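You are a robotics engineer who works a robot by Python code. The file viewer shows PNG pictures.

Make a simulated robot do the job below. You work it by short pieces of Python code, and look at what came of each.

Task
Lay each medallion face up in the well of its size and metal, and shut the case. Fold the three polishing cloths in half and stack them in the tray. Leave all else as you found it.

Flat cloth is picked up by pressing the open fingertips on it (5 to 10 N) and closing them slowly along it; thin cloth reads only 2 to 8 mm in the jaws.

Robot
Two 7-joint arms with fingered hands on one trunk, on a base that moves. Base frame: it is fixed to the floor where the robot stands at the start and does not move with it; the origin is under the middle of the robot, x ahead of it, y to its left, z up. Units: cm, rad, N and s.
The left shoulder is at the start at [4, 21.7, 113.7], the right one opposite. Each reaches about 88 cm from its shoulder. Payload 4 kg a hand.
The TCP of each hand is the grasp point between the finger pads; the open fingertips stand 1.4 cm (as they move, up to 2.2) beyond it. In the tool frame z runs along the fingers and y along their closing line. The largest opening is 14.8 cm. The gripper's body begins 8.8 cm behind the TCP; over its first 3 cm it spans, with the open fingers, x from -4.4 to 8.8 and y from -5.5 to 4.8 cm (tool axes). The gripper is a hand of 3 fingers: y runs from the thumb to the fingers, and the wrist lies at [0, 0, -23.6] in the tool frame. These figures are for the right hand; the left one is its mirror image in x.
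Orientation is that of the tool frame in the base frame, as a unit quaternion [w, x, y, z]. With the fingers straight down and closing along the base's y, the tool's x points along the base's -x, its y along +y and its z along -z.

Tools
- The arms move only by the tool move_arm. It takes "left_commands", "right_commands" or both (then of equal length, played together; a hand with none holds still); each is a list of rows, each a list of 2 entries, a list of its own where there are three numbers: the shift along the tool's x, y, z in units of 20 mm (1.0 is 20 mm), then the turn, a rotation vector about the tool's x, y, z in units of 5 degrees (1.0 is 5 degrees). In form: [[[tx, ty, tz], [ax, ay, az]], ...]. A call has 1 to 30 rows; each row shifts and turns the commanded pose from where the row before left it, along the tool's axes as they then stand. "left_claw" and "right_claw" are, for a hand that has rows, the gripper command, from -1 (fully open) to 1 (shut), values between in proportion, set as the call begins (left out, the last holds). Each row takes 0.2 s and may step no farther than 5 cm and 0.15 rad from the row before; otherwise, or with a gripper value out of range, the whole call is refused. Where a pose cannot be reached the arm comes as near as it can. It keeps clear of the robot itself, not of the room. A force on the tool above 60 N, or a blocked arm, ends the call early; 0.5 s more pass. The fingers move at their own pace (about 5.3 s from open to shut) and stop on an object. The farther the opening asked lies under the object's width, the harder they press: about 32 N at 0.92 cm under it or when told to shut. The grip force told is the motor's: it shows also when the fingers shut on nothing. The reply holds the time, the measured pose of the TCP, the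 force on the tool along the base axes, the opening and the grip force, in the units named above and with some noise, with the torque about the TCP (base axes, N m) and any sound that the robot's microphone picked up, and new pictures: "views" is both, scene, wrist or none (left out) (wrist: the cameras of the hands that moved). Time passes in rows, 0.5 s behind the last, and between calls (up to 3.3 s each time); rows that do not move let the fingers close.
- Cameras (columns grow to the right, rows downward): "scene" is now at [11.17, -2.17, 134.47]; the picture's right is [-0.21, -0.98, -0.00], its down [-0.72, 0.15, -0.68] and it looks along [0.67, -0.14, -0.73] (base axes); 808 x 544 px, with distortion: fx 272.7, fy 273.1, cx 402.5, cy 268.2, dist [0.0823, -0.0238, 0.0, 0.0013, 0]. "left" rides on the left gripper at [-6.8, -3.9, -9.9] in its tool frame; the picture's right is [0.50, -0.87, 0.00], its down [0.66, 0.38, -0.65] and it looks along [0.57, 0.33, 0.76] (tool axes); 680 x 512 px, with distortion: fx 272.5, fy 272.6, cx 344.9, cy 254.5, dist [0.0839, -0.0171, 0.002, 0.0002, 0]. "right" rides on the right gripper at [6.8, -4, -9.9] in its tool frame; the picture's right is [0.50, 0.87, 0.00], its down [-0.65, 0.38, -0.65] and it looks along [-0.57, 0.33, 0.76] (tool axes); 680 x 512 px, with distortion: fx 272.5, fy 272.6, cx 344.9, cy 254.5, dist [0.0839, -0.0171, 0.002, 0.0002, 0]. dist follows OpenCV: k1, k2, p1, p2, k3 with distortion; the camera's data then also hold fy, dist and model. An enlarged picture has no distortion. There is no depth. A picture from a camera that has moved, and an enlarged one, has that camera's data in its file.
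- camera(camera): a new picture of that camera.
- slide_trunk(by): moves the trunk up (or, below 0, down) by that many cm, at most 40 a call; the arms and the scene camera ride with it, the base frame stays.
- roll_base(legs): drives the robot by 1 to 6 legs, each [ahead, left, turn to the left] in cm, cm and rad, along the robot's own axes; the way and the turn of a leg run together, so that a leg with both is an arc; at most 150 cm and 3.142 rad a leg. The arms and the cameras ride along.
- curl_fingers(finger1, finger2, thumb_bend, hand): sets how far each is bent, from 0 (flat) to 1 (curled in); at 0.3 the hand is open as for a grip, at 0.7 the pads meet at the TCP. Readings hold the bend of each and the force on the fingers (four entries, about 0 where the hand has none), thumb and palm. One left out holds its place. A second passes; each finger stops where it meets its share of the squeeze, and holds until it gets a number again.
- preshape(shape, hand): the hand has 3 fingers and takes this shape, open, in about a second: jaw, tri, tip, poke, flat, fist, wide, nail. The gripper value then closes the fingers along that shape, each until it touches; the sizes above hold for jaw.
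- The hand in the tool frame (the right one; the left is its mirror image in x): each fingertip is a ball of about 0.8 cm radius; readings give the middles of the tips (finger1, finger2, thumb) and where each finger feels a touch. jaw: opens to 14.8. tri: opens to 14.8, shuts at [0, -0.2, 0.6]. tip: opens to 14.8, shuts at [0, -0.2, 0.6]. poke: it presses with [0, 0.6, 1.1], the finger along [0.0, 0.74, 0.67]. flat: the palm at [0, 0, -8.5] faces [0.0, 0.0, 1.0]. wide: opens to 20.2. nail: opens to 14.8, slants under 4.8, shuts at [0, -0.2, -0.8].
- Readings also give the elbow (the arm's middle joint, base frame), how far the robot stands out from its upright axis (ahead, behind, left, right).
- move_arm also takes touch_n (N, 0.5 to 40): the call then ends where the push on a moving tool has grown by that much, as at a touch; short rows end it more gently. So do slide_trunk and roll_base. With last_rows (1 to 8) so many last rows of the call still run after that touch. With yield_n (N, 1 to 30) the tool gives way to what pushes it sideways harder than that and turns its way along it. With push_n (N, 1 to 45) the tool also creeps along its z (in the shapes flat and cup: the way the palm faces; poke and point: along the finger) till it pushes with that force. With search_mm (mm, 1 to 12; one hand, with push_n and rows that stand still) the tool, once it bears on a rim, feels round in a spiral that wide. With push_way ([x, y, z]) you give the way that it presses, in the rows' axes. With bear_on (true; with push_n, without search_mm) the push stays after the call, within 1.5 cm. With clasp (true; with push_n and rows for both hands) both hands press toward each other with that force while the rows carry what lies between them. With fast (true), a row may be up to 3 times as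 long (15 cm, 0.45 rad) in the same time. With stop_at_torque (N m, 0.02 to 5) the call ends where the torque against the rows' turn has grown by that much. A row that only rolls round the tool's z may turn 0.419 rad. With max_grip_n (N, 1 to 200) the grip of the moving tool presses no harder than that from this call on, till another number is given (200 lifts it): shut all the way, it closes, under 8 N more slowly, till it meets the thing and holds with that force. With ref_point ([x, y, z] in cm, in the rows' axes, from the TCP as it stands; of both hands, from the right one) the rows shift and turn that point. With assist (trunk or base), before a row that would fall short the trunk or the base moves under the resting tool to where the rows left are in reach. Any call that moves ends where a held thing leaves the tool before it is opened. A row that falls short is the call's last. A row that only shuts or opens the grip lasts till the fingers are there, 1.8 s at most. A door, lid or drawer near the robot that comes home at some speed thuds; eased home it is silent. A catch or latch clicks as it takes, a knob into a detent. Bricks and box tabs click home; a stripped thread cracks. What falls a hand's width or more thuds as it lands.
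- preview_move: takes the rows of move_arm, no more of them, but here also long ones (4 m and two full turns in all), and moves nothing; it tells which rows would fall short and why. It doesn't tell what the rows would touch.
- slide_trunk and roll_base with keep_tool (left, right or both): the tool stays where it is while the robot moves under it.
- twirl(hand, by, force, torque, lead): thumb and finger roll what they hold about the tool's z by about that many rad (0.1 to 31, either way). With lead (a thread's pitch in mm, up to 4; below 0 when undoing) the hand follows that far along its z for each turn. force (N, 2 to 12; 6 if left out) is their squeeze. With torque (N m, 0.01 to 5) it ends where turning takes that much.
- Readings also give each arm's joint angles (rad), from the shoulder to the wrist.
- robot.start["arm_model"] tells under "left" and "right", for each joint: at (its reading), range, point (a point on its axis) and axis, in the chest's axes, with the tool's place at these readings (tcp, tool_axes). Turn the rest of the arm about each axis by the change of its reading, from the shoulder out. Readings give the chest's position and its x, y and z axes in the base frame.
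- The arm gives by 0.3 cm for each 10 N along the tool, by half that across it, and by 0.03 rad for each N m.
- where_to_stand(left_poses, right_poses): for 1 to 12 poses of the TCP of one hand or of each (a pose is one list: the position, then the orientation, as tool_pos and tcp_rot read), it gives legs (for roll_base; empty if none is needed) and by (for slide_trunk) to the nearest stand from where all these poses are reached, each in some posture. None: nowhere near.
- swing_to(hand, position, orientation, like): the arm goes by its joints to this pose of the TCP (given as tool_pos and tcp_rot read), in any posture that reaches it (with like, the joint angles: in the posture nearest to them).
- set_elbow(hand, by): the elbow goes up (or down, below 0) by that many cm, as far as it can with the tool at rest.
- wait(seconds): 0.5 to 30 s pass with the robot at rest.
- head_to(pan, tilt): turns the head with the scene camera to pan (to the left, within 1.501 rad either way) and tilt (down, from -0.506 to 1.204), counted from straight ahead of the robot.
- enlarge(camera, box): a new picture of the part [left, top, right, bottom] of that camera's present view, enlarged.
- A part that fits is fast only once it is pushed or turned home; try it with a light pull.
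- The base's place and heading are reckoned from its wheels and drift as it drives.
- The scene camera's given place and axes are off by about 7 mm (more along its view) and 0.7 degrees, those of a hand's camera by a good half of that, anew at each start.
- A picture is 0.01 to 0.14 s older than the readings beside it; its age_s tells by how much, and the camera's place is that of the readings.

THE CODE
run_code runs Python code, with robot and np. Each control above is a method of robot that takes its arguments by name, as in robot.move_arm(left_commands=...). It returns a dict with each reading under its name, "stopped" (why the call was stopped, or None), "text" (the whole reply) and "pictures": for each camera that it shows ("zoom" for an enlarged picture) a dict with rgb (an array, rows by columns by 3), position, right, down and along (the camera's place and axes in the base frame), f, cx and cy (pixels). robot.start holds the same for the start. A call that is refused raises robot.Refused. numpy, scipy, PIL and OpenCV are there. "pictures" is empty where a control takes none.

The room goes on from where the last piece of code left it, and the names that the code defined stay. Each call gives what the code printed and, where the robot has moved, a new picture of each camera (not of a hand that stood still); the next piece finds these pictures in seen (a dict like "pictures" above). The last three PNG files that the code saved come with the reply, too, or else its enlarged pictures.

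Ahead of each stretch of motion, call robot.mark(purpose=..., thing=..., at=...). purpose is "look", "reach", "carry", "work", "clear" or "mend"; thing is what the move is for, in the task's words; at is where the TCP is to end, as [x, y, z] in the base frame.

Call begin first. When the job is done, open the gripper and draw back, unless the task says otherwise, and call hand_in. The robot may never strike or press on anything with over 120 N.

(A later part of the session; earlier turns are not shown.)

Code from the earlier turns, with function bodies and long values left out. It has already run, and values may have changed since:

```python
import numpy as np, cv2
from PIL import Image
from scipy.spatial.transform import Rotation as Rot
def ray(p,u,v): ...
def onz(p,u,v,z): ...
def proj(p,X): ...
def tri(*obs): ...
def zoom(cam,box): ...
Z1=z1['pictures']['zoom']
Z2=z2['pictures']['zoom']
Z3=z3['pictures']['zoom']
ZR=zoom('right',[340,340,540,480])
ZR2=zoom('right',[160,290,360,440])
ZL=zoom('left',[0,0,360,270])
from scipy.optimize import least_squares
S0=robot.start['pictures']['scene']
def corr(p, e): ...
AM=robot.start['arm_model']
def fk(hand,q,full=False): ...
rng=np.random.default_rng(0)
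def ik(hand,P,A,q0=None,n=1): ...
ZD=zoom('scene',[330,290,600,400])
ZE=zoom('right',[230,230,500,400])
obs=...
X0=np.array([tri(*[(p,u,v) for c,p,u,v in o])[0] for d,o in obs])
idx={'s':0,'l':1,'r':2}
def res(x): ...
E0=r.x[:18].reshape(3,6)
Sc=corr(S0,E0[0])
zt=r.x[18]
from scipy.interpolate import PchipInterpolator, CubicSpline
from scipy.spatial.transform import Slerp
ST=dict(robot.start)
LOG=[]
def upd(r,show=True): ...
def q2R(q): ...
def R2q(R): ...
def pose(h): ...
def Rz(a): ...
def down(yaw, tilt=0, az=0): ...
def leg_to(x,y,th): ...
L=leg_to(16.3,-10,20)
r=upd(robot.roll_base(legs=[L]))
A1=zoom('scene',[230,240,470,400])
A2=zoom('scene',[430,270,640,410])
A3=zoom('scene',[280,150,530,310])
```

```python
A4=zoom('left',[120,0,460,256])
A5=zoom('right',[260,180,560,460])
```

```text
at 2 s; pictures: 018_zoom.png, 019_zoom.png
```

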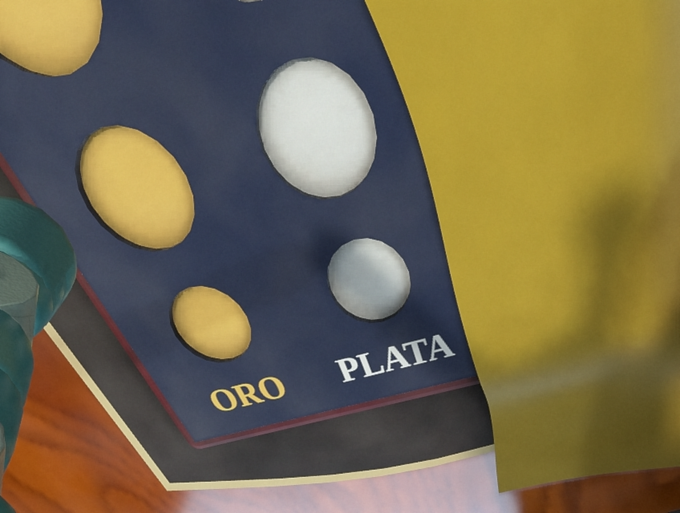

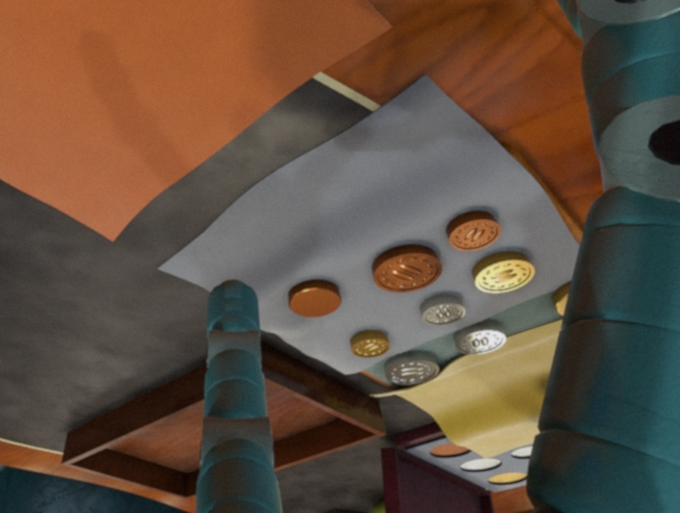

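```python
OB={} # name -> list of (cam,stand,pic,u,v)
def ob(n,*l):
    OB.setdefault(n,[]).extend(l)
ob('d_yNL',('s',0,Z1,430,516),('l',0,ZL,579,334),('s',1,A1,326,480),('l',1,A4,499,492))
ob('d_inlay',('s',0,Z1,164,526),('l',0,ZL,271,437),('s',1,A1,32,379),('l',1,A4,168,491))
ob('d_sNL',('s',0,Z2,768,349),('r',0,ZR2,473,184),('r',1,A5,392,26))
ob('d_sFL',('s',0,Z2,552,116),('r',0,ZR2,349,387),('r',1,A5,113,241),('s',1,A2,625,80))
ob('d_gNR',('s',0,Z2,709,360),('r',0,ZR2,548,208),('r',1,A5,426,75),('s',1,A2,761,495))
ob('d_gFR',('s',0,Z2,494,125),('r',0,ZR2,419,401),('r',1,A5,158,268),('s',1,A2,545,74))
ob('gFL',('s',0,Z2,187,183),('s',1,A2,153,58),('r',1,A5,345,375))
ob('yFR',('s',0,Z2,123,185),('r',0,ZR,197,343),('s',1,A2,81,44),('s',1,A1,734,143),('r',1,A5,369,395))
ob('yFL',('s',0,Z1,402,287),('s',1,A1,397,130),('r',1,A5,484,457))
ob('yNR',('s',0,Z2,258,460),('s',1,A2,130,449),('s',1,A1,776,492))
ob('P',('s',0,Z1,342,419),('l',0,ZL,323,241),('s',1,A1,269,302),('l',1,A4,344,383))
ob('A',('s',0,Z1,411,404),('l',0,ZL,406,157),('s',1,A1,356,304),('l',1,A4,454,356))
ob('Gm',('s',0,Z2,397,346),('r',0,ZR,216,214),('s',1,A2,340,352),('r',1,A5,504,274))
ob('Sl',('s',0,Z2,187,232),('r',0,ZR,218,318),('s',1,A2,134,125),('r',1,A5,412,371))
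ob('Bs',('s',0,Z2,497,333),('r',0,ZR,125,186),('s',1,A2,474,374),('r',1,A5,475,233))
ob('Ss',('s',0,Z2,335,284),('r',0,ZR,182,258),('s',1,A2,287,244),('r',1,A5,443,312))
ob('Sm',('s',0,Z2,233,305),('r',0,ZR,275,275),('s',1,A2,159,237),('r',1,A5,481,341))
ob('Gs',('s',0,Z2,286,211),('s',1,A2,255,129),('r',1,A5,370,346))
ob('Bl',('s',0,Z2,444,271),('s',1,A2,428,267),('r',1,A5,407,271))
ob('Bm',('s',0,Z2,417,194),('s',1,A2,421,150),('r',1,A5,315,301))
ob('Gl',('s',0,Z2,290,417),('r',0,ZR,372,217),('s',1,A2,182,412))
ob('trNR',('s',0,Z3,254,246),('s',1,A3,748,405),('r',1,A5,264,366))
ob('trFR',('s',0,Z3,171,127),('s',1,A3,676,167),('r',1,A5,62,462))
ob('trNL',('s',0,Z3,92,279),('s',1,A3,478,400),('r',1,A5,385,435))
ob('trFL',('s',0,Z3,43,148),('s',1,A3,474,165))
ob('lidTL',('s',0,Z1,129,55)) ; OB.pop('lidTL')
CUR=1
def stand_pic(p,s):
    q=dict(p);R=Rot.from_rotvec([0,0,s[2]]).as_matrix();c=np.array([16,-10,0.])
    q['position']=R@(np.array(p['position'])-c)+c+np.array([s[0],s[1],0])
    for k in('right','down','along'):q[k]=R@np.array(p[k])
    return q
def fastproj(p,e,s,P):
    A=np.stack([p['right'],p['down'],p['along']],1);o=p['position']+A@e[0]
    A=A@e[1];c=np.array([16,-10,0.]);o=s[1]@(o-c)+c+s[0];A=s[1]@A
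    x=A.T@(P-o);x=x[:2]/x[2]
    if 'dist' in p:
        k1,k2,p1,p2,k3=p['dist'];r2=x@x;a,b=x
        x=x*(1+k1*r2+k2*r2*r2)+np.array([2*p1*a*b+p2*(r2+2*a*a),p1*(r2+2*b*b)+2*p2*a*b])
    return np.array([p['f']*x[0]+p['cx'],p.get('fy',p['f'])*x[1]+p['cy']])
PT={};EE=E0.copy();ZT=80.4;ZPRI=None
def bundle(verbose=True):
    global EE,ZT,PT
    names=list(OB);ns=CUR
    X0=np.array([PT[n] if n in PT else tri(*[(p,u,v) for c,s,p,u,v in OB[n]])[0] for n in names])
    def res(x,rep=False):
        E=x[:18].reshape(3,6);zt=x[18];S=np.r_[x[19:19+3*ns],0,0,0].reshape(-1,3);X=x[19+3*ns:].reshape(-1,3);r=[]
        Em=[(e[:3],Rot.from_rotvec(e[3:]).as_matrix()) for e in E];Sm=[(np.array([s[0],s[1],0]),Rot.from_rotvec([0,0,s[2]]).as_matrix()) for s in S]
        for n,P in zip(names,X):
            for c,s,p,u,v in OB[n]:
                sg=np.hypot(1.0,p['f']*0.0012);d=fastproj(p,Em[idx[c]],Sm[s],P)-(u,v);r+=list(d/sg)
                if rep and np.linalg.norm(d)>2.5*sg:print('  big',n,c,s,d)
            if n.startswith('d_'):r.append((P[2]-zt)/0.1)
        sg=np.array([[.45,.45,.9,.008,.008,.008],[.25,.25,.45,.0045,.0045,.0045],[.25,.25,.45,.0045,.0045,.0045]])
        if ZPRI:r.append((zt-ZPRI)/0.06)
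        return np.r_[r,(E/sg).ravel(),(S[:-1]/[1,1,.02]).ravel()]
    r=least_squares(res,np.r_[EE.ravel(),ZT,np.zeros(3*ns),X0.ravel()],loss='soft_l1',f_scale=2,x_scale='jac')
    EE=r.x[:18].reshape(3,6);ZT=r.x[18];PT=dict(zip(names,r.x[19+3*ns:].reshape(-1,3)))
    res(r.x,True)
    print('cost',r.cost,'n',len(r.fun),'zt',ZT,'odo',np.round(r.x[19:19+3*ns],4));print(np.c_[EE[:,:3],np.degrees(EE[:,3:])])
    if verbose:
        for n in names:print(n,PT[n])
def C(p,c): return corr(p,EE[idx[c]])
bundle()
a1=C(A1,'s');a3=C(A3,'s')
print('case front top',onz(a1,112,328,ZT+1.5),onz(a1,360,340,ZT+1.5),'bottom',onz(a1,119,341,ZT),onz(a1,360,351,ZT))
print('lid base',onz(a3,360,368,ZT+1.7))
```

```text
big trNR s 1 [-0.37  4.19]
  big trNR r 1 [-2.07  6.23]
cost 29.839720947730672 n 203 zt 80.41026066230899 odo [-0.04  0.13  0.  ]
[[-0.41 -0.03  1.78  0.25 -0.76  0.26]
 [ 0.05  0.14  0.12 -0.13  0.11 -0.18]
 [-0.12 -0.02 -0.09 -0.17 -0.22  0.28]]
d_yNL [46.62  9.78 80.43]
d_inlay [50.15 29.58 80.38]
d_sNL [ 51.11 -47.9   80.4 ]
d_sFL [ 75.95 -45.33  80.43]
d_gNR [ 51.12 -43.91  80.43]
d_gFR [ 75.85 -40.67  80.4 ]
gFL [ 73.4  -16.57  81.18]
yFR [ 73.45 -12.06  81.7 ]
yFL [71.19 12.11 82.13]
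yNR [ 49.01 -15.04  81.23]
P [56.25 16.42 82.08]
A [56.77 10.91 82.11]
Gm [ 54.61 -25.03  82.35]
Sl [ 67.15 -15.17  82.31]
Bs [ 54.3  -31.21  82.37]
Ss [ 60.38 -23.08  82.35]
Sm [ 59.94 -16.42  82.28]
Gs [ 67.75 -22.05  82.31]
Bl [ 59.98 -30.14  82.32]
Bm [ 67.5  -31.16  82.28]
Gl [ 50.66 -17.31  82.36]
trNR [ 76.41 -26.63  83.67]
trFR [108.72 -23.62  83.58]
trNL [74.96 -6.68 83.63]
trFL [107.22  -3.83  83.37]
case front top [53.31 25.4  81.91] [54.54  9.98 81.91] bottom [53.24 25.5  80.41] [54.58 10.27 80.41]
lid base [78.57  3.02 82.11]
at 2 s; pictures: none, as the robot has not moved
```

```python
def claw(w): return float(np.clip(1-2*w/14.8,-1,1))
def curve(wps,ts=None):
    P=np.array([w[0] for w in wps],float);Rs=Rot.from_matrix(np.array([w[1] for w in wps]))
    if ts is None:
        d=[max(np.linalg.norm(P[i+1]-P[i]),25*(Rs[i].inv()*Rs[i+1]).magnitude(),1e-3) for i in range(len(P)-1)]
        ts=np.r_[0,np.cumsum(d)]
    ts=np.array(ts,float)/ts[-1]
    f=PchipInterpolator(ts,P) if len(P)>2 else (lambda s:P[0]+(P[1]-P[0])*s)
    sl=Slerp(ts,Rs)
    return lambda s:(np.array(f(s)),sl(float(np.clip(s,0,1))).as_matrix())
def ease(n,a=0.25,b=0.25):
    t=(np.arange(n)+.5)/n;v=np.minimum(1,np.minimum(t/max(a,1e-6),(1-t)/max(b,1e-6)));v=np.sin(v*np.pi/2)
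    return np.r_[0,np.cumsum(v)/v.sum()]
def rows_of(poses):
    out=[]
    for (p0,R0),(p1,R1) in zip(poses[:-1],poses[1:]):
        out.append([[round(float(x),4) for x in R0.T@(p1-p0)/2],[round(float(x),4) for x in np.degrees(Rot.from_matrix(R0.T@R1).as_rotvec())/5]])
    return out
def plan(left=None,right=None,step=4.0,rot=0.135,n=None,ts=None,a=.25,b=.25):
    cs={}
    for h,w in(('left',left),('right',right)):
        if w is not None: cs[h]=w if callable(w) else curve([pose(h)]+list(w),ts[h] if isinstance(ts,dict) else ts)
    for k in ([n] if n else range(2,200)):
        S=ease(k,a,b);out={h:rows_of([c(s) for s in S]) for h,c in cs.items()}
        ms=max(np.linalg.norm(r[0])*2 for o in out.values() for r in o);mr=max(np.radians(np.linalg.norm(r[1])*5) for o in out.values() for r in o)
        if ms<=step and mr<=rot:break
    return {h+'_commands':o for h,o in out.items()}
def prev(pl):
    n=len(next(iter(pl.values())))
    if n>30:
        print('(%d rows, merged)'%n);q={}
        for k,o in pl.items():
            ps=[(np.zeros(3),np.eye(3))]
            for t,a in o:
                p,R=ps[-1];ps.append((p+R@np.array(t)*2,R@Rot.from_rotvec(np.radians(np.array(a)*5)).as_matrix()))
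            q[k]=rows_of([ps[int(round(i))] for i in np.linspace(0,n,31)])
        pl=q
    r=robot.preview_move(**pl);print(n,'rows:',r['text']);return r
def run(pl,tail=0,show=True,**kw):
    pl={k:v+[[[0,0,0],[0,0,0]]]*tail for k,v in pl.items()}
    n=len(next(iter(pl.values())));m=int(np.ceil(n/30));cut=np.linspace(0,n,m+1).round().astype(int)
    for i in range(m):
        r=robot.move_arm(**{k:v[cut[i]:cut[i+1]] for k,v in pl.items()},**kw)
        upd(r,show and (i==m-1 or r['stopped']))
        if r['stopped']:break
    return r
def still(hands,n): return {h+'_commands':[[[0,0,0],[0,0,0]]]*n for h in hands}
V=lambda *a:np.array(a,float)
ex=V(.995,.095,0);ey=V(-.095,.995,0)
pn=PT['d_yNL']+3.6*ex-3.4*ey;pf=PT['yFL']-3.2*ex-3.2*ey
print(pn,pf)
RL=down(-85);RR=down(-100)
pl=plan(left=[(V(pn[0]+1,pn[1]+1,93),down(-55)),(V(pn[0],pn[1],86.5),RL)],right=[(V(64,-22,96),down(-45)),(V(pf[0]-.3,pf[1]-2,92),down(-92)),(V(pf[0],pf[1],87.5),RR)],step=4.6,ts={'left':[0,.7,1],'right':[0,.48,.9,1]})
r=prev(pl);print({k:v for k,v in r.items() if k not in ST})
```

```text
[50.53  6.74 80.43] [68.31  8.62 82.13]
22 rows: left hand would fall short: row 12, 13, 14, 15, 16, 17, 18, 19 (row 12: the arm would meet the other arm; short by 0.7 cm and 0.105 rad; another posture of the arm reaches the last pose; with assist the robot looks for a place from which the rows are in reach)
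right hand would fall short: row 9, 10, 11, 12, 13, 14, 15, 16, 17, 18, 19, 20, 21 (row 9: joint 2, 6 at its end (1 is at the shoulder); short by 1.4 cm and 0.035 rad; no clear posture reaches the last pose from here; it does with the base 7.1 cm ahead and 7.1 to the left; it does with the tool turned by [0.209, 0.157, 0.0] rad about the base axes; with assist the robot looks for a place from which the rows are in reach)
left fingertips at the last pose, as now bent (base frame): [[55.2, 0.1, 85.8], [53.9, 14.2, 85.8], [42.3, 6.1, 85.8]]
right fingertips at the last pose, as now bent (base frame): [[73.5, 14.9, 86.8], [71.0, 0.9, 86.8], [60.2, 10.1, 86.8]]
{'left hand would fall short': 'row 12, 13, 14, 15, 16, 17, 18, 19 (row 12: the arm would meet the other arm; short by 0.7 cm and 0.105 rad; another posture of the arm reaches the last pose; with assist the robot looks for a place from which the rows are in reach)', 'right hand would fall short': 'row 9, 10, 11, 12, 13, 14, 15, 16, 17, 18, 19, 20, 21 (row 9: joint 2, 6 at its end (1 is at the shoulder); short by 1.4 cm and 0.035 rad; no clear posture reaches the last pose from here; it does with the base 7.1 cm ahead and 7.1 to the left; it does with the tool turned by [0.209, 0.157, 0.0] rad about the base axes; with assist the robot looks for a place from which the rows are in reach)', 'left fingertips at the last pose, as now bent (base frame)': [[55.2, 0.1, 85.8], [53.9, 14.2, 85.8], [42.3, 6.1, 85.8]], 'right fingertips at the last pose, as now bent (base frame)': [[73.5, 14.9, 86.8], [71.0, 0.9, 86.8], [60.2, 10.1, 86.8]]}
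at 2 s; pictures: scene
```

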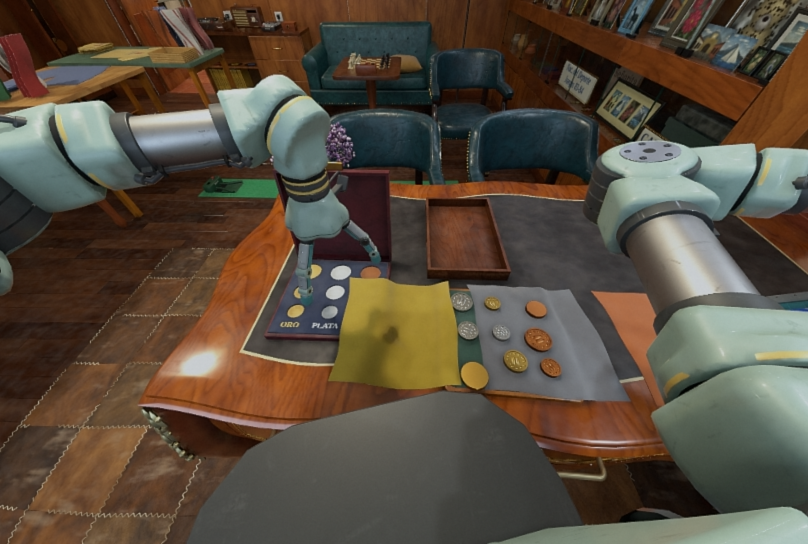

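```python
def chest(): return np.array(ST['chest position']),np.array(ST['chest axes']).T
def fkw(h,q,ch=None):
    c,A=ch or chest();P,R,pts=fk(h,q,True);return c+A@P,A@R,c+pts@A.T
def ikw(h,P,R,q0=None,n=1,ch=None):
    c,A=ch or chest();return ik(h,A.T@(P-c),A.T@R,q0,n)
print(fkw('left',ST['left_joint angles'])[0],ST['left_tool_pos'],fkw('right',ST['right_joint angles'])[0],ST['right_tool_pos'])
def sols(h,P,R,N=40,ch=None):
    m=AM[h];lo,hi=np.array(m['range']).T;out=[]
    for k in range(N):
        e,q=ikw(h,P,R,rng.uniform(lo,hi),ch=ch)
        if e<0.15:out.append(q)
    out.sort(key=lambda q:(round(q[2],1),q[4]))
    for q in out:print(np.round(q,2),'elbow',fkw(h,q,ch)[2][3])
    return out
so=sols('right',V(68.3,8.6,87.5),RR,40)
print();so=sols('left',V(50.5,6.7,86.5),RL,25)
```

```text
[60.57 10.7  96.77] [61.23, 10.63, 96.82] [ 53.71 -57.56  95.15] [54.33, -57.64, 95.25]
[ 1.93 -0.04 -2.38  1.25 -1.18  1.17 -2.02] elbow [ 58.74 -14.   124.43]
[ 1.69  0.11 -1.89  1.25  2.26 -1.57  2.08] elbow [ 61.81 -17.86 117.29]
[ 1.54  0.14 -1.6   1.25 -2.17  1.85 -2.09] elbow [ 62.21 -18.64 112.4 ]
[ 1.54  0.14 -1.6   1.25 -2.17  1.85 -2.09] elbow [ 62.22 -18.64 112.42]
[ 1.53  0.14 -1.59  1.25  2.13 -1.86  2.22] elbow [ 62.21 -18.65 112.22]
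[ 1.47  0.14 -1.48  1.25  2.1  -1.97  2.27] elbow [ 62.07 -18.63 110.29]
[ 1.44  0.13 -1.43  1.25 -2.41  2.03 -2.19] elbow [ 61.95 -18.56 109.37]
[ 1.43  0.13 -1.41  1.25  2.08 -2.04  2.3 ] elbow [ 61.91 -18.54 109.13]
[ 1.31  0.1  -1.19  1.25  2.04 -2.28  2.41] elbow [ 60.99 -17.79 105.47]
[ 1.18  0.03 -0.93  1.25  2.04 -2.62  2.56] elbow [ 59.11 -16.01 101.53]
[ 1.13 -0.02 -0.81  1.25  2.09 -2.83  2.69] elbow [ 58.   -14.9   99.99]
[ 1.13 -0.02 -0.82  1.25  2.72  2.82 -2.97] elbow [ 58.08 -14.98 100.08]

[ 2.03  0.16 -2.27  2.08 -1.65  0.98 -1.98] elbow [ 42.66  26.45 128.21]
[ 2.04  0.16 -2.28  2.08 -1.64  0.97 -1.98] elbow [ 42.65  26.27 128.4 ]
[ 1.99  0.2  -2.21  2.08  2.01 -1.06  1.72] elbow [ 42.68  27.65 126.82]
[ 1.74  0.33 -1.9   2.08 -1.99  1.49 -2.11] elbow [ 42.5   32.05 118.69]
[ 1.51  0.37 -1.62  2.08  2.08 -1.86  2.05] elbow [ 41.97  33.28 111.26]
[ 1.37  0.36 -1.46  2.08  2.14 -2.09  2.15] elbow [ 41.55  32.99 107.06]
[ 1.28  0.35 -1.35  2.08  2.21 -2.27  2.24] elbow [ 41.19  32.36 104.13]
[ 1.19  0.32 -1.24  2.08  2.31 -2.48  2.36] elbow [ 40.79  31.37 101.26]
at 2 s; pictures: none, as the robot has not moved
```

```python
def Rdir(z,xhint):
    z=np.array(z,float);z/=np.linalg.norm(z);x=np.array(xhint,float);x-=z*(x@z);x/=np.linalg.norm(x);return np.stack([x,np.cross(z,x),z],1)
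chB=(V(0.6,0,114),np.eye(3))
for h,sg in(('left',-1),('right',1)):
    for q0 in ([1.7,.3,-1.8,1.6,-1.9,1.6,-2.0],[1.7,.3,-1.8,1.6,2.2,-1.6,2.0]):
        q=np.array(q0);e,q=ikw(h,V(45,-sg*5,95),down(0),q,ch=chB);print(h,'down',round(e,2),q)
        for a in (30,60,90):
            e,q=ikw(h,V(45,-sg*(5-a/18),95+a/9),down(0,a,-90*sg),q,ch=chB);print('   ',a,round(e,2),q,fkw(h,q,chB)[2][3])
qs=np.array(ST['right_joint angles'])
for q0 in ([1.7,.3,-1.8,1.6,-1.9,1.6,-2.0],[1.7,.3,-1.8,1.6,2.2,-1.6,2.0]):
    e,q=ikw('right',V(66,-14,97),down(-80),q0);print(e,q)
    for s in np.linspace(0,1,9):
        P,R,pts=fkw('right',qs+(q-qs)*s);print('  ',P,R[:,2],'elbow',pts[3],'wrist',pts[5])
```

```text
left down 0.0 [ 1.73  0.36 -1.63  1.82 -2.01  1.86 -0.71]
    30 0.0 [ 1.5   0.61 -1.32  1.94 -1.86  1.53 -0.7 ] [ 35.46  40.61 112.42]
    60 0.0 [ 1.17  0.73 -1.02  1.98 -1.6   1.16 -0.81] [ 31.21  44.41 103.87]
    90 0.0 [ 0.8   0.65 -0.74  1.94 -1.25  0.9  -1.13] [27.37 42.36 94.19]
left down 0.0 [ 2.26  0.12 -2.39  1.82  2.54 -1.01  2.97]
    30 0.0 [ 2.14  0.5  -2.21  1.94  2.47 -0.75  2.74] [ 32.76  37.56 130.02]
    60 0.0 [ 1.77  0.79 -1.86  1.98  2.59 -0.59  2.35] [ 31.27  45.9  118.4 ]
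    90 0.0 [ 1.13  0.81 -1.25  1.94  2.83 -0.6   1.93] [ 29.06  46.42 102.97]
right down 6.22 [ 2.39  0.04 -2.54  2.17 -1.63  0.53 -2.97]
    30 4.91 [ 2.35  0.36 -2.54  2.21 -1.64  0.17 -2.97] [ 30.28 -32.65 136.54]
    60 0.0 [ 2.19  0.56 -2.54  1.98 -2.44 -0.56 -1.95] [ 31.1  -39.25 130.56]
    90 0.0 [ 1.81  0.74 -2.23  1.94 -2.11 -0.78 -2.31] [ 32.16 -44.1  118.95]
right down 0.0 [ 1.59  0.38 -1.44  1.83  2.34 -2.1   0.6 ]
    30 0.0 [ 1.34  0.58 -1.08  1.94  2.2  -1.77  0.31] [ 35.47 -39.05 107.93]
    60 0.0 [ 1.01  0.65 -0.77  1.98  2.16 -1.38 -0.07] [ 30.84 -41.85  99.71]
    90 0.0 [ 0.68  0.53 -0.5   1.93  2.28 -1.13 -0.48] [ 26.4  -38.46  90.41]
1.367498681806386e-05 [ 1.94  0.74 -1.87  1.93 -1.86  1.73 -2.38]
   [ 53.71 -57.56  95.15] [ 0. -0. -1.] elbow [ 63.63 -31.97 113.19] wrist [ 53.66 -57.48 118.72]
   [ 45.58 -59.83 108.46] [-0.29 -0.22 -0.93] elbow [ 63.43 -33.34 116.  ] wrist [ 52.36 -54.58 130.41]
   [ 37.64 -55.09 121.49] [-0.56 -0.3  -0.77] elbow [ 63.05 -34.36 118.47] wrist [ 50.92 -48.01 139.62]
   [ 32.18 -43.74 130.84] [-0.77 -0.2  -0.61] elbow [ 62.6  -35.16 120.49] wrist [ 50.23 -39.04 145.24]
   [ 31.26 -28.77 133.82] [-0.84  0.02 -0.55] elbow [ 62.14 -35.89 121.98] wrist [ 50.96 -29.31 146.73]
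   [ 35.72 -14.8  129.71] [-0.75  0.25 -0.61] elbow [ 61.72 -36.74 122.94] wrist [ 53.39 -20.6  144.18]
   [ 44.68  -6.37 120.04] [-0.53  0.35 -0.77] elbow [ 61.32 -37.85 123.44] wrist [ 57.25 -14.5  138.24]
   [ 55.74  -6.13 107.99] [-0.26  0.25 -0.93] elbow [ 60.87 -39.32 123.58] wrist [ 61.8  -12.13 129.95]
   [ 66. -14.  97.] [-0. -0. -1.] elbow [ 60.28 -41.2  123.46] wrist [ 66.   -14.   120.56]
1.1187273722997694e-05 [ 1.9   0.75 -1.81  1.93  2.35 -1.78  1.86]
   [ 53.71 -57.56  95.15] [ 0. -0. -1.] elbow [ 63.63 -31.97 113.19] wrist [ 53.66 -57.48 118.72]
   [ 47.84 -68.91 111.92] [-0.19 -0.6  -0.77] elbow [ 63.44 -33.39 115.81] wrist [ 52.42 -54.7  130.14]
   [ 41.87 -69.73 135.72] [-0.39 -0.91 -0.15] elbow [ 63.08 -34.46 118.11] wrist [ 51.12 -48.34 139.21]
   [ 38.1  -54.91 157.65] [-0.53 -0.65  0.55] elbow [ 62.67 -35.3  119.98] wrist [ 50.58 -39.6  144.8 ]
   [ 39.39 -28.8  166.61] [-0.51  0.05  0.86] elbow [ 62.25 -36.07 121.34] wrist [ 51.42 -30.06 146.39]
   [ 46.36  -3.72 157.64] [-0.32  0.75  0.58] elbow [ 61.87 -36.94 122.19] wrist [ 53.85 -21.42 144.  ]
   [ 55.94   8.16 135.76] [-0.07  0.99 -0.1 ] elbow [ 61.5  -38.05 122.59] wrist [ 57.61 -15.21 138.22]
   [ 63.37   2.91 112.29] [ 0.06  0.66 -0.75] elbow [ 61.08 -39.5  122.64] wrist [ 61.99 -12.56 130.  ]
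   [ 66. -14.  97.] [-0. -0. -1.] elbow [ 60.51 -41.33 122.43] wrist [ 66.01 -14.   120.56]
at 2 s; pictures: none, as the robot has not moved
```

```python
Pt=V(66,-16,98);Rt=down(-105)
e,q=ikw('right',Pt,Rt,[1.8,.7,-1.8,1.9,-1.9,1.7,-2.0]);print(e,q)
robot.mark(purpose='reach',thing='yellow polishing cloth',at=[68.3,8.6,82.1])
try:
    r=upd(robot.swing_to(hand='right',position=list(Pt),orientation=R2q(Rt),like=[float(x) for x in q]));print(ST['right_joint angles'],ST['right_elbow'])
except robot.Refused as e: print('refused',e)
```

```text
2.9607186527430205e-06 [ 1.93  0.81 -1.81  1.95 -1.9   1.81 -2.  ]
refused it found no way there; nothing moved
at 2 s; pictures: scene
```

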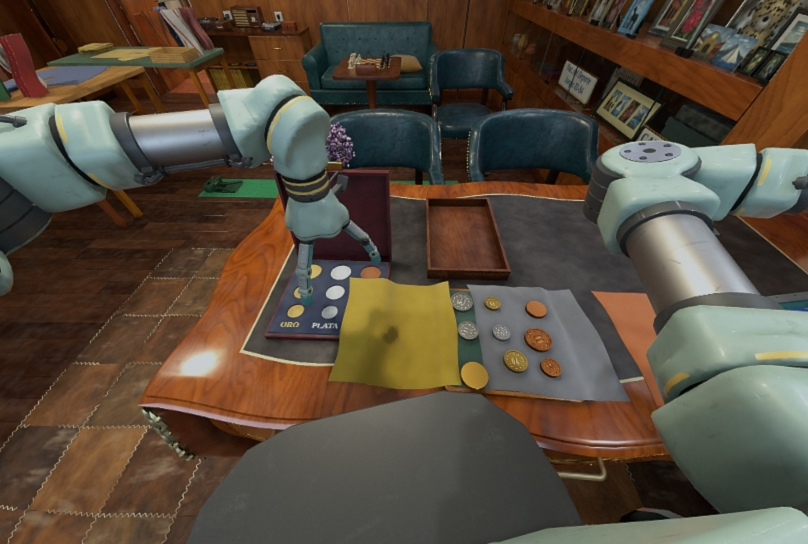

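```python
from scipy.optimize import minimize
qs=np.array(ST['right_joint angles']);cpos,cA=chest();head=cpos+cA@V(5,0,21)
def seg_eval(qa,qb,N=9):
    L=[fkw('right',qa+(qb-qa)*s) for s in np.linspace(0,1,N)]
    P=np.array([l[0] for l in L]);ln=np.linalg.norm(np.diff(P,axis=0),axis=1).sum()
    u=P[-1]-P[0];t=np.clip((P-P[0])@u/(u@u),0,1);dev=np.linalg.norm(P-P[0]-t[:,None]*u,axis=1).max()
    pen=max(0,dev-15)**2+max(0,min(P[0,2],P[-1,2])-1-P[:,2].min())**2*5
    for p,R,pts in L:
        pen+=max(0,95-p[2])**2+max(0,98-pts[3][2])**2+max(0,98-pts[5][2])**2
        pen+=max(0,30-np.linalg.norm(p-head))**2+max(0,24-np.linalg.norm(p-pts[1]))**2+max(0,34-np.linalg.norm((p-cpos)[:2]))**2*(p[2]<128)
        pen+=max(0,22-np.linalg.norm(p-(pts[1]+pts[3])/2))**2
    return ln,dev,pen,L
lo,hi=np.array(AM['right']['range']).T
best={}
for name,q0,yaw in(('-+',[1.8,.7,-1.8,1.9,-1.9,1.7,-2.0],-105),('+-',[1.8,.7,-1.8,1.9,2.3,-1.7,2.0],-90)):
    e,qe=ikw('right',Pt,down(yaw),q0)
    def cost(qm):
        a=seg_eval(qs,qm,7);b=seg_eval(qm,qe,7);return a[0]+b[0]+a[2]+b[2]+3*(np.linalg.norm(qm-qs)+np.linalg.norm(qe-qm))
    bs=None
    for k in range(4):
        r=minimize(cost,np.clip((qs+qe)/2+rng.normal(size=7)*.5*(k>0),lo+.1,hi-.1),method='L-BFGS-B',bounds=list(zip(lo+.1,hi-.1)),options={'maxiter':25})
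        if bs is None or r.fun<bs.fun:bs=r
    best[name]=(bs.x,qe);print(name,bs.fun,bs.x,qe)
    for qa,qb in((qs,bs.x),(bs.x,qe)):
        ln,dev,pen,L=seg_eval(qa,qb,5);print(ln,dev,pen)
        for P,R,pts in L:print('  ',P,R[:,2],'elbow',pts[3],'wrist',pts[5])
```

```text
-+ 116.1907080409476 [ 0.82  0.74  0.21  1.41 -1.06  2.76 -1.81] [ 1.93  0.81 -1.81  1.95 -1.9   1.81 -2.  ]
48.000100124837054 15.499520173593416 0.26686295447309766
   [ 53.71 -57.56  95.15] [ 0. -0. -1.] elbow [ 63.63 -31.97 113.19] wrist [ 53.66 -57.48 118.72]
   [ 46.22 -60.48 103.51] [-0.48 -0.11 -0.87] elbow [ 62.8  -35.45 108.4 ] wrist [ 57.42 -57.94 124.08]
   [ 43.55 -58.32 114.62] [-0.85 -0.13 -0.51] elbow [ 61.12 -38.86 104.2 ] wrist [ 63.6  -55.35 126.62]
   [ 47.37 -50.78 122.87] [-1.    0.02 -0.05] elbow [ 58.74 -42.2  100.66] wrist [ 70.89 -51.24 124.16]
   [ 55.39 -40.6  122.41] [-0.91  0.3   0.27] elbow [ 55.8  -45.5   97.88] wrist [ 76.91 -47.78 116.05]
51.018314827034686 15.185153938338107 0.05162453152841326
   [ 55.39 -40.6  122.41] [-0.91  0.3   0.27] elbow [ 55.8  -45.5   97.88] wrist [ 76.91 -47.78 116.05]
   [ 55.64 -23.25 121.68] [-0.89  0.45 -0.09] elbow [ 59.38 -43.48 104.02] wrist [ 76.53 -33.92 123.91]
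   [ 55.99 -12.8  113.83] [-0.71  0.43 -0.56] elbow [ 61.12 -42.32 110.51] wrist [ 72.75 -22.93 126.93]
   [ 59.79 -10.96 104.4 ] [-0.38  0.24 -0.89] elbow [ 61.17 -42.21 116.89] wrist [ 68.68 -16.69 125.45]
   [ 66. -16.  98.] [-0. -0. -1.] elbow [ 59.67 -43.19 122.8 ] wrist [ 66.   -16.   121.56]
+- 182.17377782429378 [ 1.22  2.33 -1.73  2.41 -0.03  2.76  0.08] [ 1.94  0.8  -1.82  1.95  2.38 -1.81  2.01]
72.8461664327274 16.08009408600927 1.3750555193725078
   [ 53.71 -57.56  95.15] [ 0. -0. -1.] elbow [ 63.63 -31.97 113.19] wrist [ 53.66 -57.48 118.72]
   [ 34.69 -67.01 118.68] [-0.36 -0.57 -0.74] elbow [ 58.54 -47.91 113.6 ] wrist [ 43.06 -53.61 136.16]
   [ 27.94 -56.36 136.2 ] [-0.83 -0.56 -0.07] elbow [ 47.84 -59.26 114.95] wrist [ 47.41 -43.18 137.8 ]
   [ 34.38 -47.78 139.06] [-0.77 -0.08  0.64] elbow [ 33.13 -65.03 117.36] wrist [ 52.42 -45.94 124.02]
   [ 37.14 -50.82 131.66] [-0.12  0.19  0.97] elbow [ 16.16 -63.21 121.23] wrist [ 39.87 -55.37 108.7 ]
74.25554491150066 15.140323592564343 0.22814299537046775
   [ 37.14 -50.82 131.66] [-0.12  0.19  0.97] elbow [ 16.16 -63.21 121.23] wrist [ 39.87 -55.37 108.7 ]
   [ 54.22 -37.62 125.83] [0.15 0.55 0.82] elbow [ 28.81 -65.65 115.06] wrist [ 50.78 -50.64 106.5 ]
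   [ 72.05 -22.01 114.2 ] [0.5  0.83 0.24] elbow [ 42.28 -62.42 113.16] wrist [ 60.35 -41.63 108.43]
   [ 72.62 -12.02  99.75] [ 0.28  0.74 -0.61] elbow [ 53.46 -54.41 116.15] wrist [ 66.01 -29.53 114.06]
   [ 66. -16.  98.] [-0. -0. -1.] elbow [ 59.65 -43.18 122.91] wrist [ 66.01 -16.   121.56]
at 2 s; pictures: none, as the robot has not moved
```

```python
qm,qe=best['-+'];hi2=hi-.1;hi2[5]=2.45
def cost(qm):
    a=seg_eval(qs,qm,7);b=seg_eval(qm,qe,7);return a[0]+b[0]+a[2]+b[2]+3*(np.linalg.norm(qm-qs)+np.linalg.norm(qe-qm))
r=minimize(cost,np.minimum(qm,hi2),method='L-BFGS-B',bounds=list(zip(lo+.1,hi2)),options={'maxiter':30});qm=r.x;print(r.fun,qm)
Pm,Rm,pts=fkw('right',qm);print(Pm,pts[3],seg_eval(qs,qm)[:3],seg_eval(qm,qe)[:3])
try:
    r=upd(robot.swing_to(hand='right',position=[float(x) for x in Pm+V(.6,0,0)],orientation=R2q(Rm),like=[float(x) for x in qm]));print(ST['right_joint angles'],ST['right_elbow'])
    r=upd(robot.swing_to(hand='right',position=list(Pt),orientation=R2q(Rt),like=[float(x) for x in qe]));print(ST['right_joint angles'],ST['right_elbow'])
except robot.Refused as e: print('refused',e)
```

```text
123.92838208359075 [ 0.72  0.85  0.32  1.59 -0.73  2.45 -1.78]
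[ 49.97 -43.08 124.9 ] [ 53.18 -49.45  97.96] (np.float64(50.67144340700015), np.float64(16.08604888468653), np.float64(1.2223403179628487)) (np.float64(56.73551787018587), np.float64(15.780395810566269), np.float64(1.0139486829854243))
t=7.1 stop=None
 left p=[61.28 10.62 96.79] F=[ 0.5  0.5 -0.1] w=14.78 g=0.1 ff=[0.0, 0.0, 0.0, 0.0, 0.0, 0.0]
 right p=[ 50.53 -43.04 124.9 ] F=[-0.7 -3.4 -2.4] w=14.78 g=0.1 ff=[0.0, 0.0, 0.0, 0.0, 0.0, 0.1] 
[1.58, 0.141, 1.414, 1.604, -1.581, 2.768, -0.564] [63.7, -24.7, 114.7]
t=14.0 stop=None
 left p=[61.29 10.62 96.79] F=[ 0.7  0.4 -0.2] w=14.78 g=0.0 ff=[0.0, 0.1, 0.0, 0.0, 0.1, 0.1]
 right p=[ 65.99 -15.96  98.  ] F=[ 0.1 -0.2  0.4] w=14.78 g=0.3 ff=[0.0, 0.1, 0.1, 0.1, 0.1, 0.0] 
[1.93, 0.812, -1.801, 1.979, -1.904, 1.815, -1.977] [59.9, -43.5, 122.5]
at 14 s; pictures: scene, right
```

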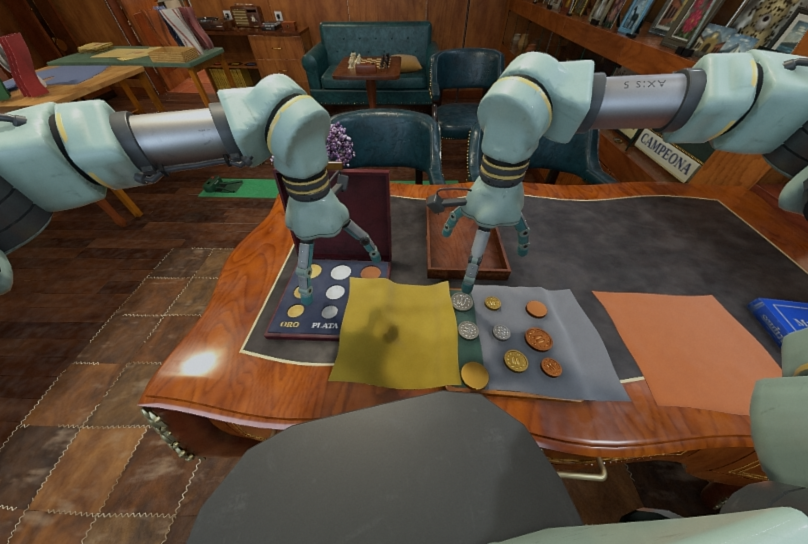

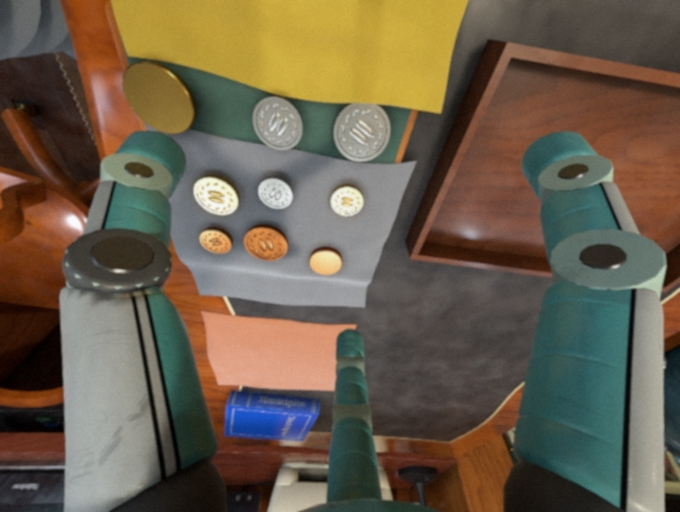

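```python
B_r=seen['right'];B_s=seen['scene']
B1=zoom('right',[110,30,520,335])
pl=plan(left=[(V(pn[0]+1,pn[1]+1,92),down(-60)),(V(pn[0],pn[1],86.5),RL)],right=[(V(pf[0]-.6,pf[1]-8,95),down(-102)),(V(pf[0],pf[1],87.5),RR)],step=4.6,ts={'left':[0,.7,1],'right':[0,.65,1]})
r=prev(pl)
```

```text
18 rows: every row is in reach
left fingertips at the last pose, as now bent (base frame): [[55.1, 0.1, 85.8], [53.8, 14.2, 85.8], [42.2, 6.1, 85.8]]
right fingertips at the last pose, as now bent (base frame): [[73.7, 14.8, 86.8], [71.2, 0.8, 86.8], [60.4, 10.0, 86.8]]
at 14 s; pictures: scene, 027_zoom.png
```

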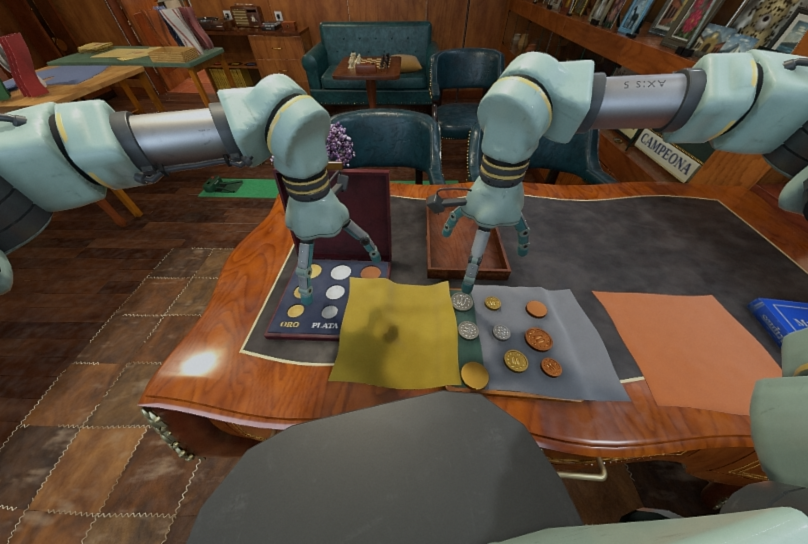

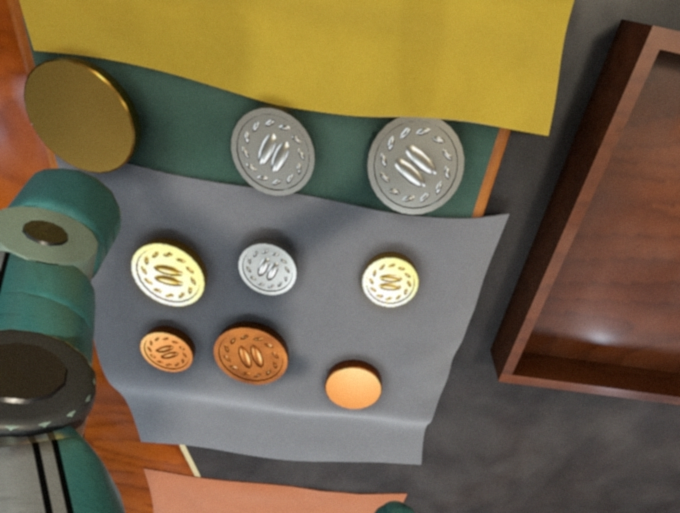

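```python
for n,u,v in [('yFR',549,135),('gFL',509,213),('d_gFR',421,464),('d_gNR',141,442),('d_sNL',145,469),('d_sFL',407,493),('Sl',415,165),('Sm',273,151),('Gm',168,275),('Ss',268,269),('Gs',390,282),('Bs',167,352),('Bl',251,355),('Bm',353,387),('trNR',499,381),('trNL',651,24)]:
    ob(n,('r',1,B1,u,v))
OB['trNR']=[o for o in OB['trNR'] if o[2] is not A5]
robot.mark(purpose='reach',thing='yellow polishing cloth',at=[50.5,6.7,81.8])
r=run(pl,left_claw=claw(4.8),right_claw=claw(5.2))
print(ST['left_fingertips'],ST['right_fingertips'],ST['left_joint angles'],ST['right_joint angles'])
bundle()
```

```text
t=18.8 stop=None
 left p=[50.41  6.8  86.46] F=[-0.3  0.6 -0.4] w=4.64 g=0.1 ff=[0.1, 0.0, 0.1, 0.0, 0.0, 0.0]
 right p=[68.45  8.54 87.4 ] F=[-0.1 -0.1  0.6] w=5.09 g=0.0 ff=[0.0, 0.0, 0.0, 0.0, 0.0, 0.0] 
[[-2.76, 1.64, 0.61], [2.83, 1.55, 0.63], [0.03, -3.21, 0.68]] [[2.86, 1.69, 0.55], [-2.96, 1.76, 0.58], [0.02, -3.4, 0.48]] [1.712, 0.34, -1.869, 2.115, -2.044, 1.534, -2.089] [1.653, 0.129, -1.81, 1.283, -1.925, 1.648, -1.983]
cost 22.47302869755981 n 233 zt 80.47295937296418 odo [0.01 0.1  0.  ]
[[-0.43 -0.03  1.64  0.21 -0.59  0.3 ]
 [ 0.18  0.19  0.14 -0.17  0.14 -0.14]
 [-0.13 -0.15 -0.33 -0.12 -0.23  0.33]]
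d_yNL [46.55  9.65 80.48]
d_inlay [50.09 29.41 80.44]
d_sNL [ 50.95 -48.1   80.46]
d_sFL [ 75.75 -45.56  80.49]
d_gNR [ 50.95 -44.12  80.51]
d_gFR [ 75.68 -40.89  80.46]
gFL [ 73.3  -16.75  81.2 ]
yFR [ 73.36 -12.26  81.73]
yFL [71.1  11.92 82.17]
yNR [ 48.85 -15.16  81.37]
P [56.18 16.27 82.14]
A [56.69 10.77 82.17]
Gm [ 54.47 -25.21  82.4 ]
Sl [ 67.08 -15.31  82.32]
Bs [ 54.17 -31.4   82.41]
Ss [ 60.27 -23.26  82.38]
Sm [ 59.85 -16.54  82.28]
Gs [ 67.63 -22.24  82.36]
Bl [ 59.82 -30.31  82.36]
Bm [ 67.32 -31.37  82.35]
Gl [ 50.55 -17.46  82.39]
trNR [ 76.64 -26.92  83.81]
trFR [108.57 -23.9   83.62]
trNL [74.75 -7.01 83.72]
trFL [107.32  -4.09  83.28]
at 19 s; pictures: scene, right, left
```

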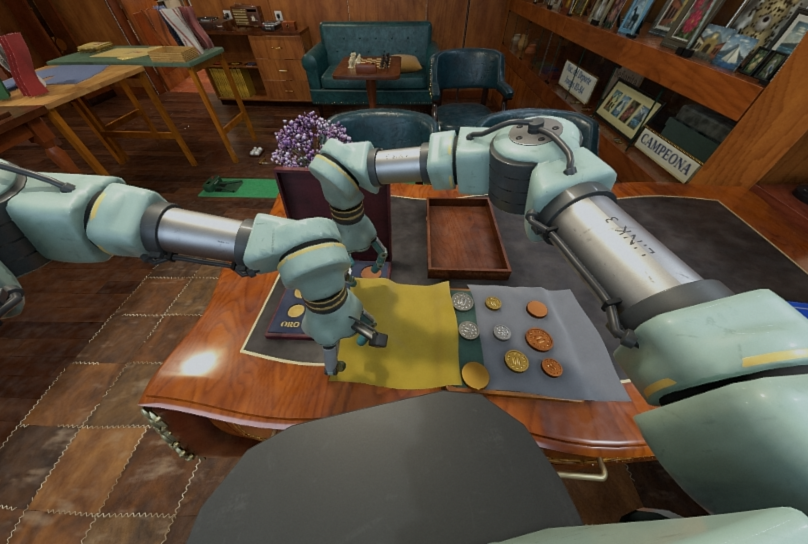

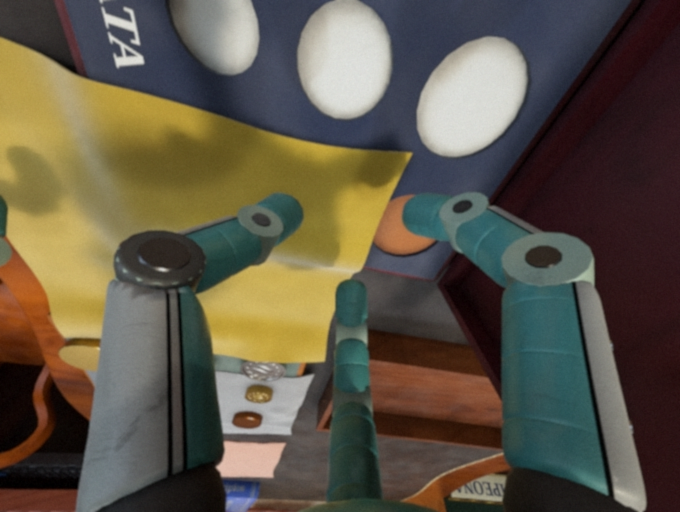

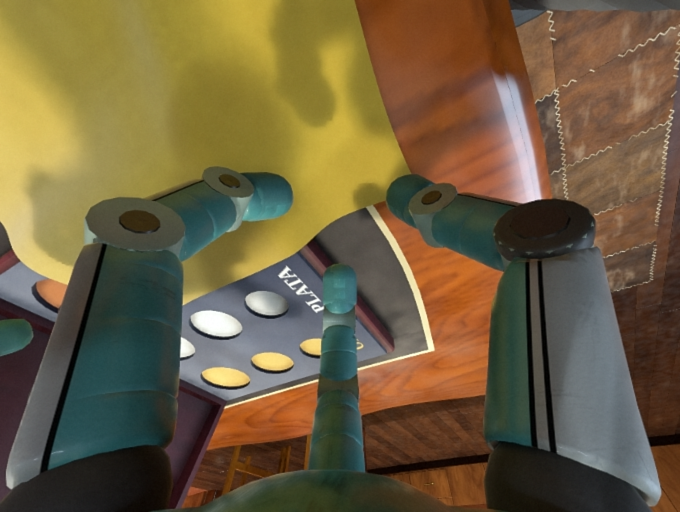

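```python
def tips(h,P=None,R=None):
    p,r=pose(h);P=p if P is None else P;R=r if R is None else R
    return P+np.array(ST[h+'_fingertips'])@R.T
def draw(p,c,pts,name=None,col=(255,0,0),rad=4,im=None):
    im=np.ascontiguousarray(p['rgb'].copy()) if im is None else im
    for u in proj(C(p,c),np.array(pts,float)):
        if np.all(np.abs(u)<5000):cv2.circle(im,(int(u[0]*16),int(u[1]*16)),int(rad*16),col,1,cv2.LINE_AA,4)
    if name:Image.fromarray(im).save(name)
    return im
C_l,C_r=seen['left'],seen['right']
ob('d_yNL',('l',1,C_l,386,202));ob('d_inlay',('l',1,C_l,434,351));ob('yFL',('r',1,C_r,412,152));ob('yFR',('r',1,C_r,325,362));ob('A',('r',1,C_r,144,64))
bundle(False)
for h,c,p,z in(('left','l',C_l,80.6),('right','r',C_r,82.2)):
    T=tips(h);im=draw(p,c,T,col=(255,255,255));T[:,2]=z;draw(p,c,T,h+'.png',im=im);print(T)
print([onz(C(C_r,'r'),u,v,82.2) for u,v in [(412,152),(330,146),(260,130),(200,113),(90,80)]])
print([onz(C(C_l,'l'),u,v,z) for u,v,z in [(386,202,80.5),(350,212,80.6),(320,230,81.5),(295,253,82.2),(355,0,80.5),(385,125,80.5)]])
```

```text
big d_yNL s 1 [ 2.68 -2.97]
  big d_yNL l 1 [20.39 -0.5 ]
  big d_inlay l 1 [-6.08  2.82]
  big A l 1 [-2.79 -5.5 ]
  big A r 1 [-2.38  1.28]
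cost 98.80649742639011 n 243 zt 80.50396398566367 odo [0.05 0.04 0.  ]
[[-0.24 -0.18  1.75  0.18 -0.65  0.41]
 [ 0.12 -0.22 -0.26 -0.17  0.17 -0.28]
 [-0.27  0.02 -0.38 -0.04 -0.05  0.39]]
[[52.29  4.19 80.6 ]
 [51.71  9.75 80.6 ]
 [47.21  6.55 80.6 ]]
[[70.62 11.05 82.2 ]
 [69.65  5.31 82.2 ]
 [65.11  9.17 82.2 ]]
[array([70.91, 11.86, 82.2 ]), array([66.49, 10.67, 82.2 ]), array([62.79, 10.2 , 82.2 ]), array([59.91,  9.96, 82.2 ]), array([55.34,  9.63, 82.2 ])]
[array([48.2 ,  8.93, 80.5 ]), array([50.65,  8.58, 80.6 ]), array([52.84,  8.51, 81.5 ]), array([55.04,  9.1 , 82.2 ]), array([46.35, -0.6 , 80.5 ]), array([46.73,  4.42, 80.5 ])]
at 19 s; pictures: left.png, right.png
```

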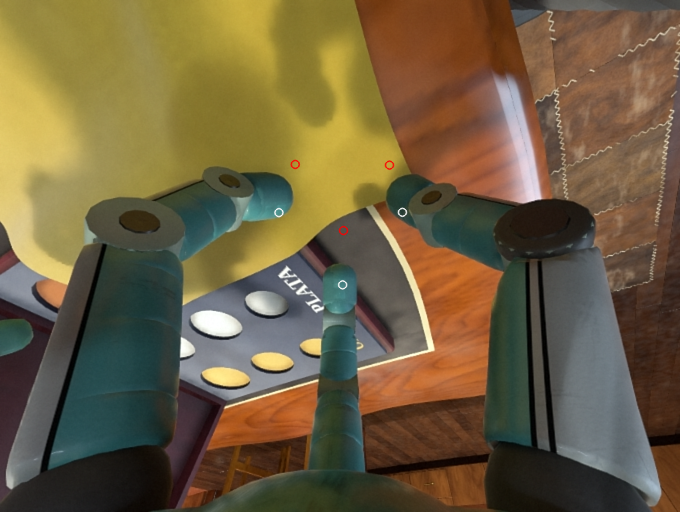

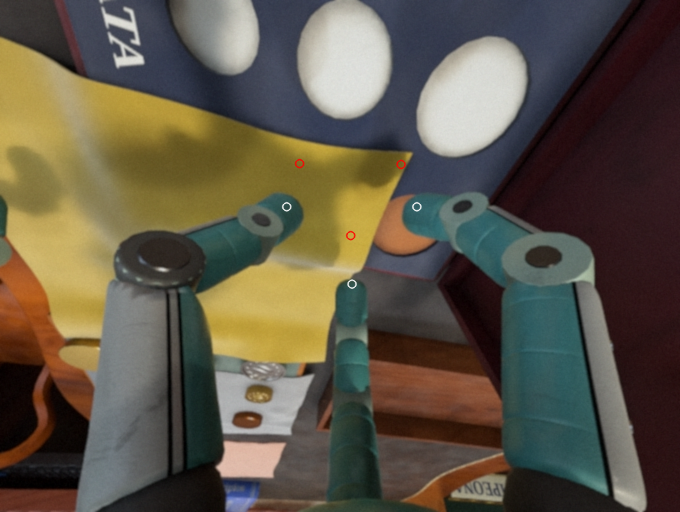

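```python
OB['d_yNL']=[o for o in OB['d_yNL'] if o[2] is not C_l];bundle(False)
pl=plan(left=[(V(50.3,4.9,82.4),RL)],right=[(V(68.0,8.0,84.0),RR)],step=1.2)
r=run(pl)
r=run(still(['left','right'],6),push_n=7)
print(r['text'])
```

```text
big yFR r 1 [ 1.82 -2.  ]
  big A l 1 [-1.43 -4.94]
  big A r 1 [-3.47  0.04]
cost 50.46005301723134 n 241 zt 80.37330302996581 odo [-0.16 -0.    0.  ]
[[-0.53 -0.04  1.38  0.24 -0.66  0.33]
 [-0.2  -0.03 -0.17 -0.25  0.24 -0.21]
 [-0.37 -0.14 -0.66 -0.04  0.1   0.35]]
t=20.4 stop=None
 left p=[50.26  4.85 82.4 ] F=[-0.4  0.2  0.3] w=4.64 g=0.0 ff=[0.1, 0.1, 0.0, 0.1, 0.1, 0.0]
 right p=[67.96  7.97 84.05] F=[0.  0.  0.4] w=5.09 g=0.0 ff=[0.1, 0.0, 0.0, 0.1, 0.0, 0.0] 
t=22.3 stop=None
 left p=[50.29  4.81 81.54] F=[0.8 1.6 7.4] w=4.77 g=0.1 ff=[0.0, 0.0, 0.0, 0.1, 0.0, 0.0]
 right p=[67.99  7.98 83.25] F=[-0.2 -1.3  7.5] w=5.22 g=0.1 ff=[0.1, 0.0, 0.1, 0.0, 0.1, 0.1] 
time_s: 22.3
left_tool_pos: [50.29, 4.81, 81.54]
left_tcp_rot: [-0.001, 0.676, 0.737, 0.001]
left_contact_force: [0.8, 1.6, 7.4]
left_mean force: [0.47, 0.99, 3.57]
left_moment: [-0.04, -0.05, 0.02]
left_width: 4.77
left_grasp_force: 0.1
left_shape: jaw
left_bend: [0.57, 0.57, 0.58]
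left_finger forces: [0.0, 0.0, 0.0, 0.1, 0.0, 0.0]
left_fingertips: [[-2.76, 1.64, 0.61], [2.83, 1.55, 0.63], [0.03, -3.21, 0.68]]
left_joint angles: [1.597, 0.278, -1.909, 2.066, -2.154, 1.51, -2.032]
left_elbow: [44.1, 30.6, 113.6]
right_tool_pos: [67.99, 7.98, 83.25]
right_tcp_rot: [0.002, 0.765, 0.643, 0.0]
right_contact_force: [-0.2, -1.3, 7.5]
right_mean force: [-0.02, -0.33, 4.32]
right_moment: [-0.08, 0.1, 0.02]
right_width: 5.22
right_grasp_force: 0.1
right_shape: jaw
right_bend: [0.56, 0.56, 0.56]
right_finger forces: [0.1, 0.0, 0.1, 0.0, 0.1, 0.1]
right_fingertips: [[2.86, 1.69, 0.55], [-2.96, 1.76, 0.58], [0.02, -3.4, 0.48]]
right_joint angles: [1.581, 0.136, -1.831, 1.299, -1.963, 1.58, -1.941]
right_elbow: [62.5, -18.8, 113.2]
left joints allow a turn about the tool's z of: [1.047, -5.585]
right joints allow a turn about the tool's z of: [5.411, -1.047]
trunk travel left (down, up): [-30.7, 19.9]
robot x, y, heading: [16.33, -10.26, 0.341]
stands out: [62.0, 28.0, 36.0, 31.0]
chest position: [16.69, -10.01, 113.96]
chest axes: [[0.9411, 0.3382, -0.0036], [-0.3382, 0.9411, -0.0001], [0.0034, 0.0013, 1.0]]
head pan, tilt: [-0.211, 0.815]
at 22 s; pictures: scene, right, left
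```

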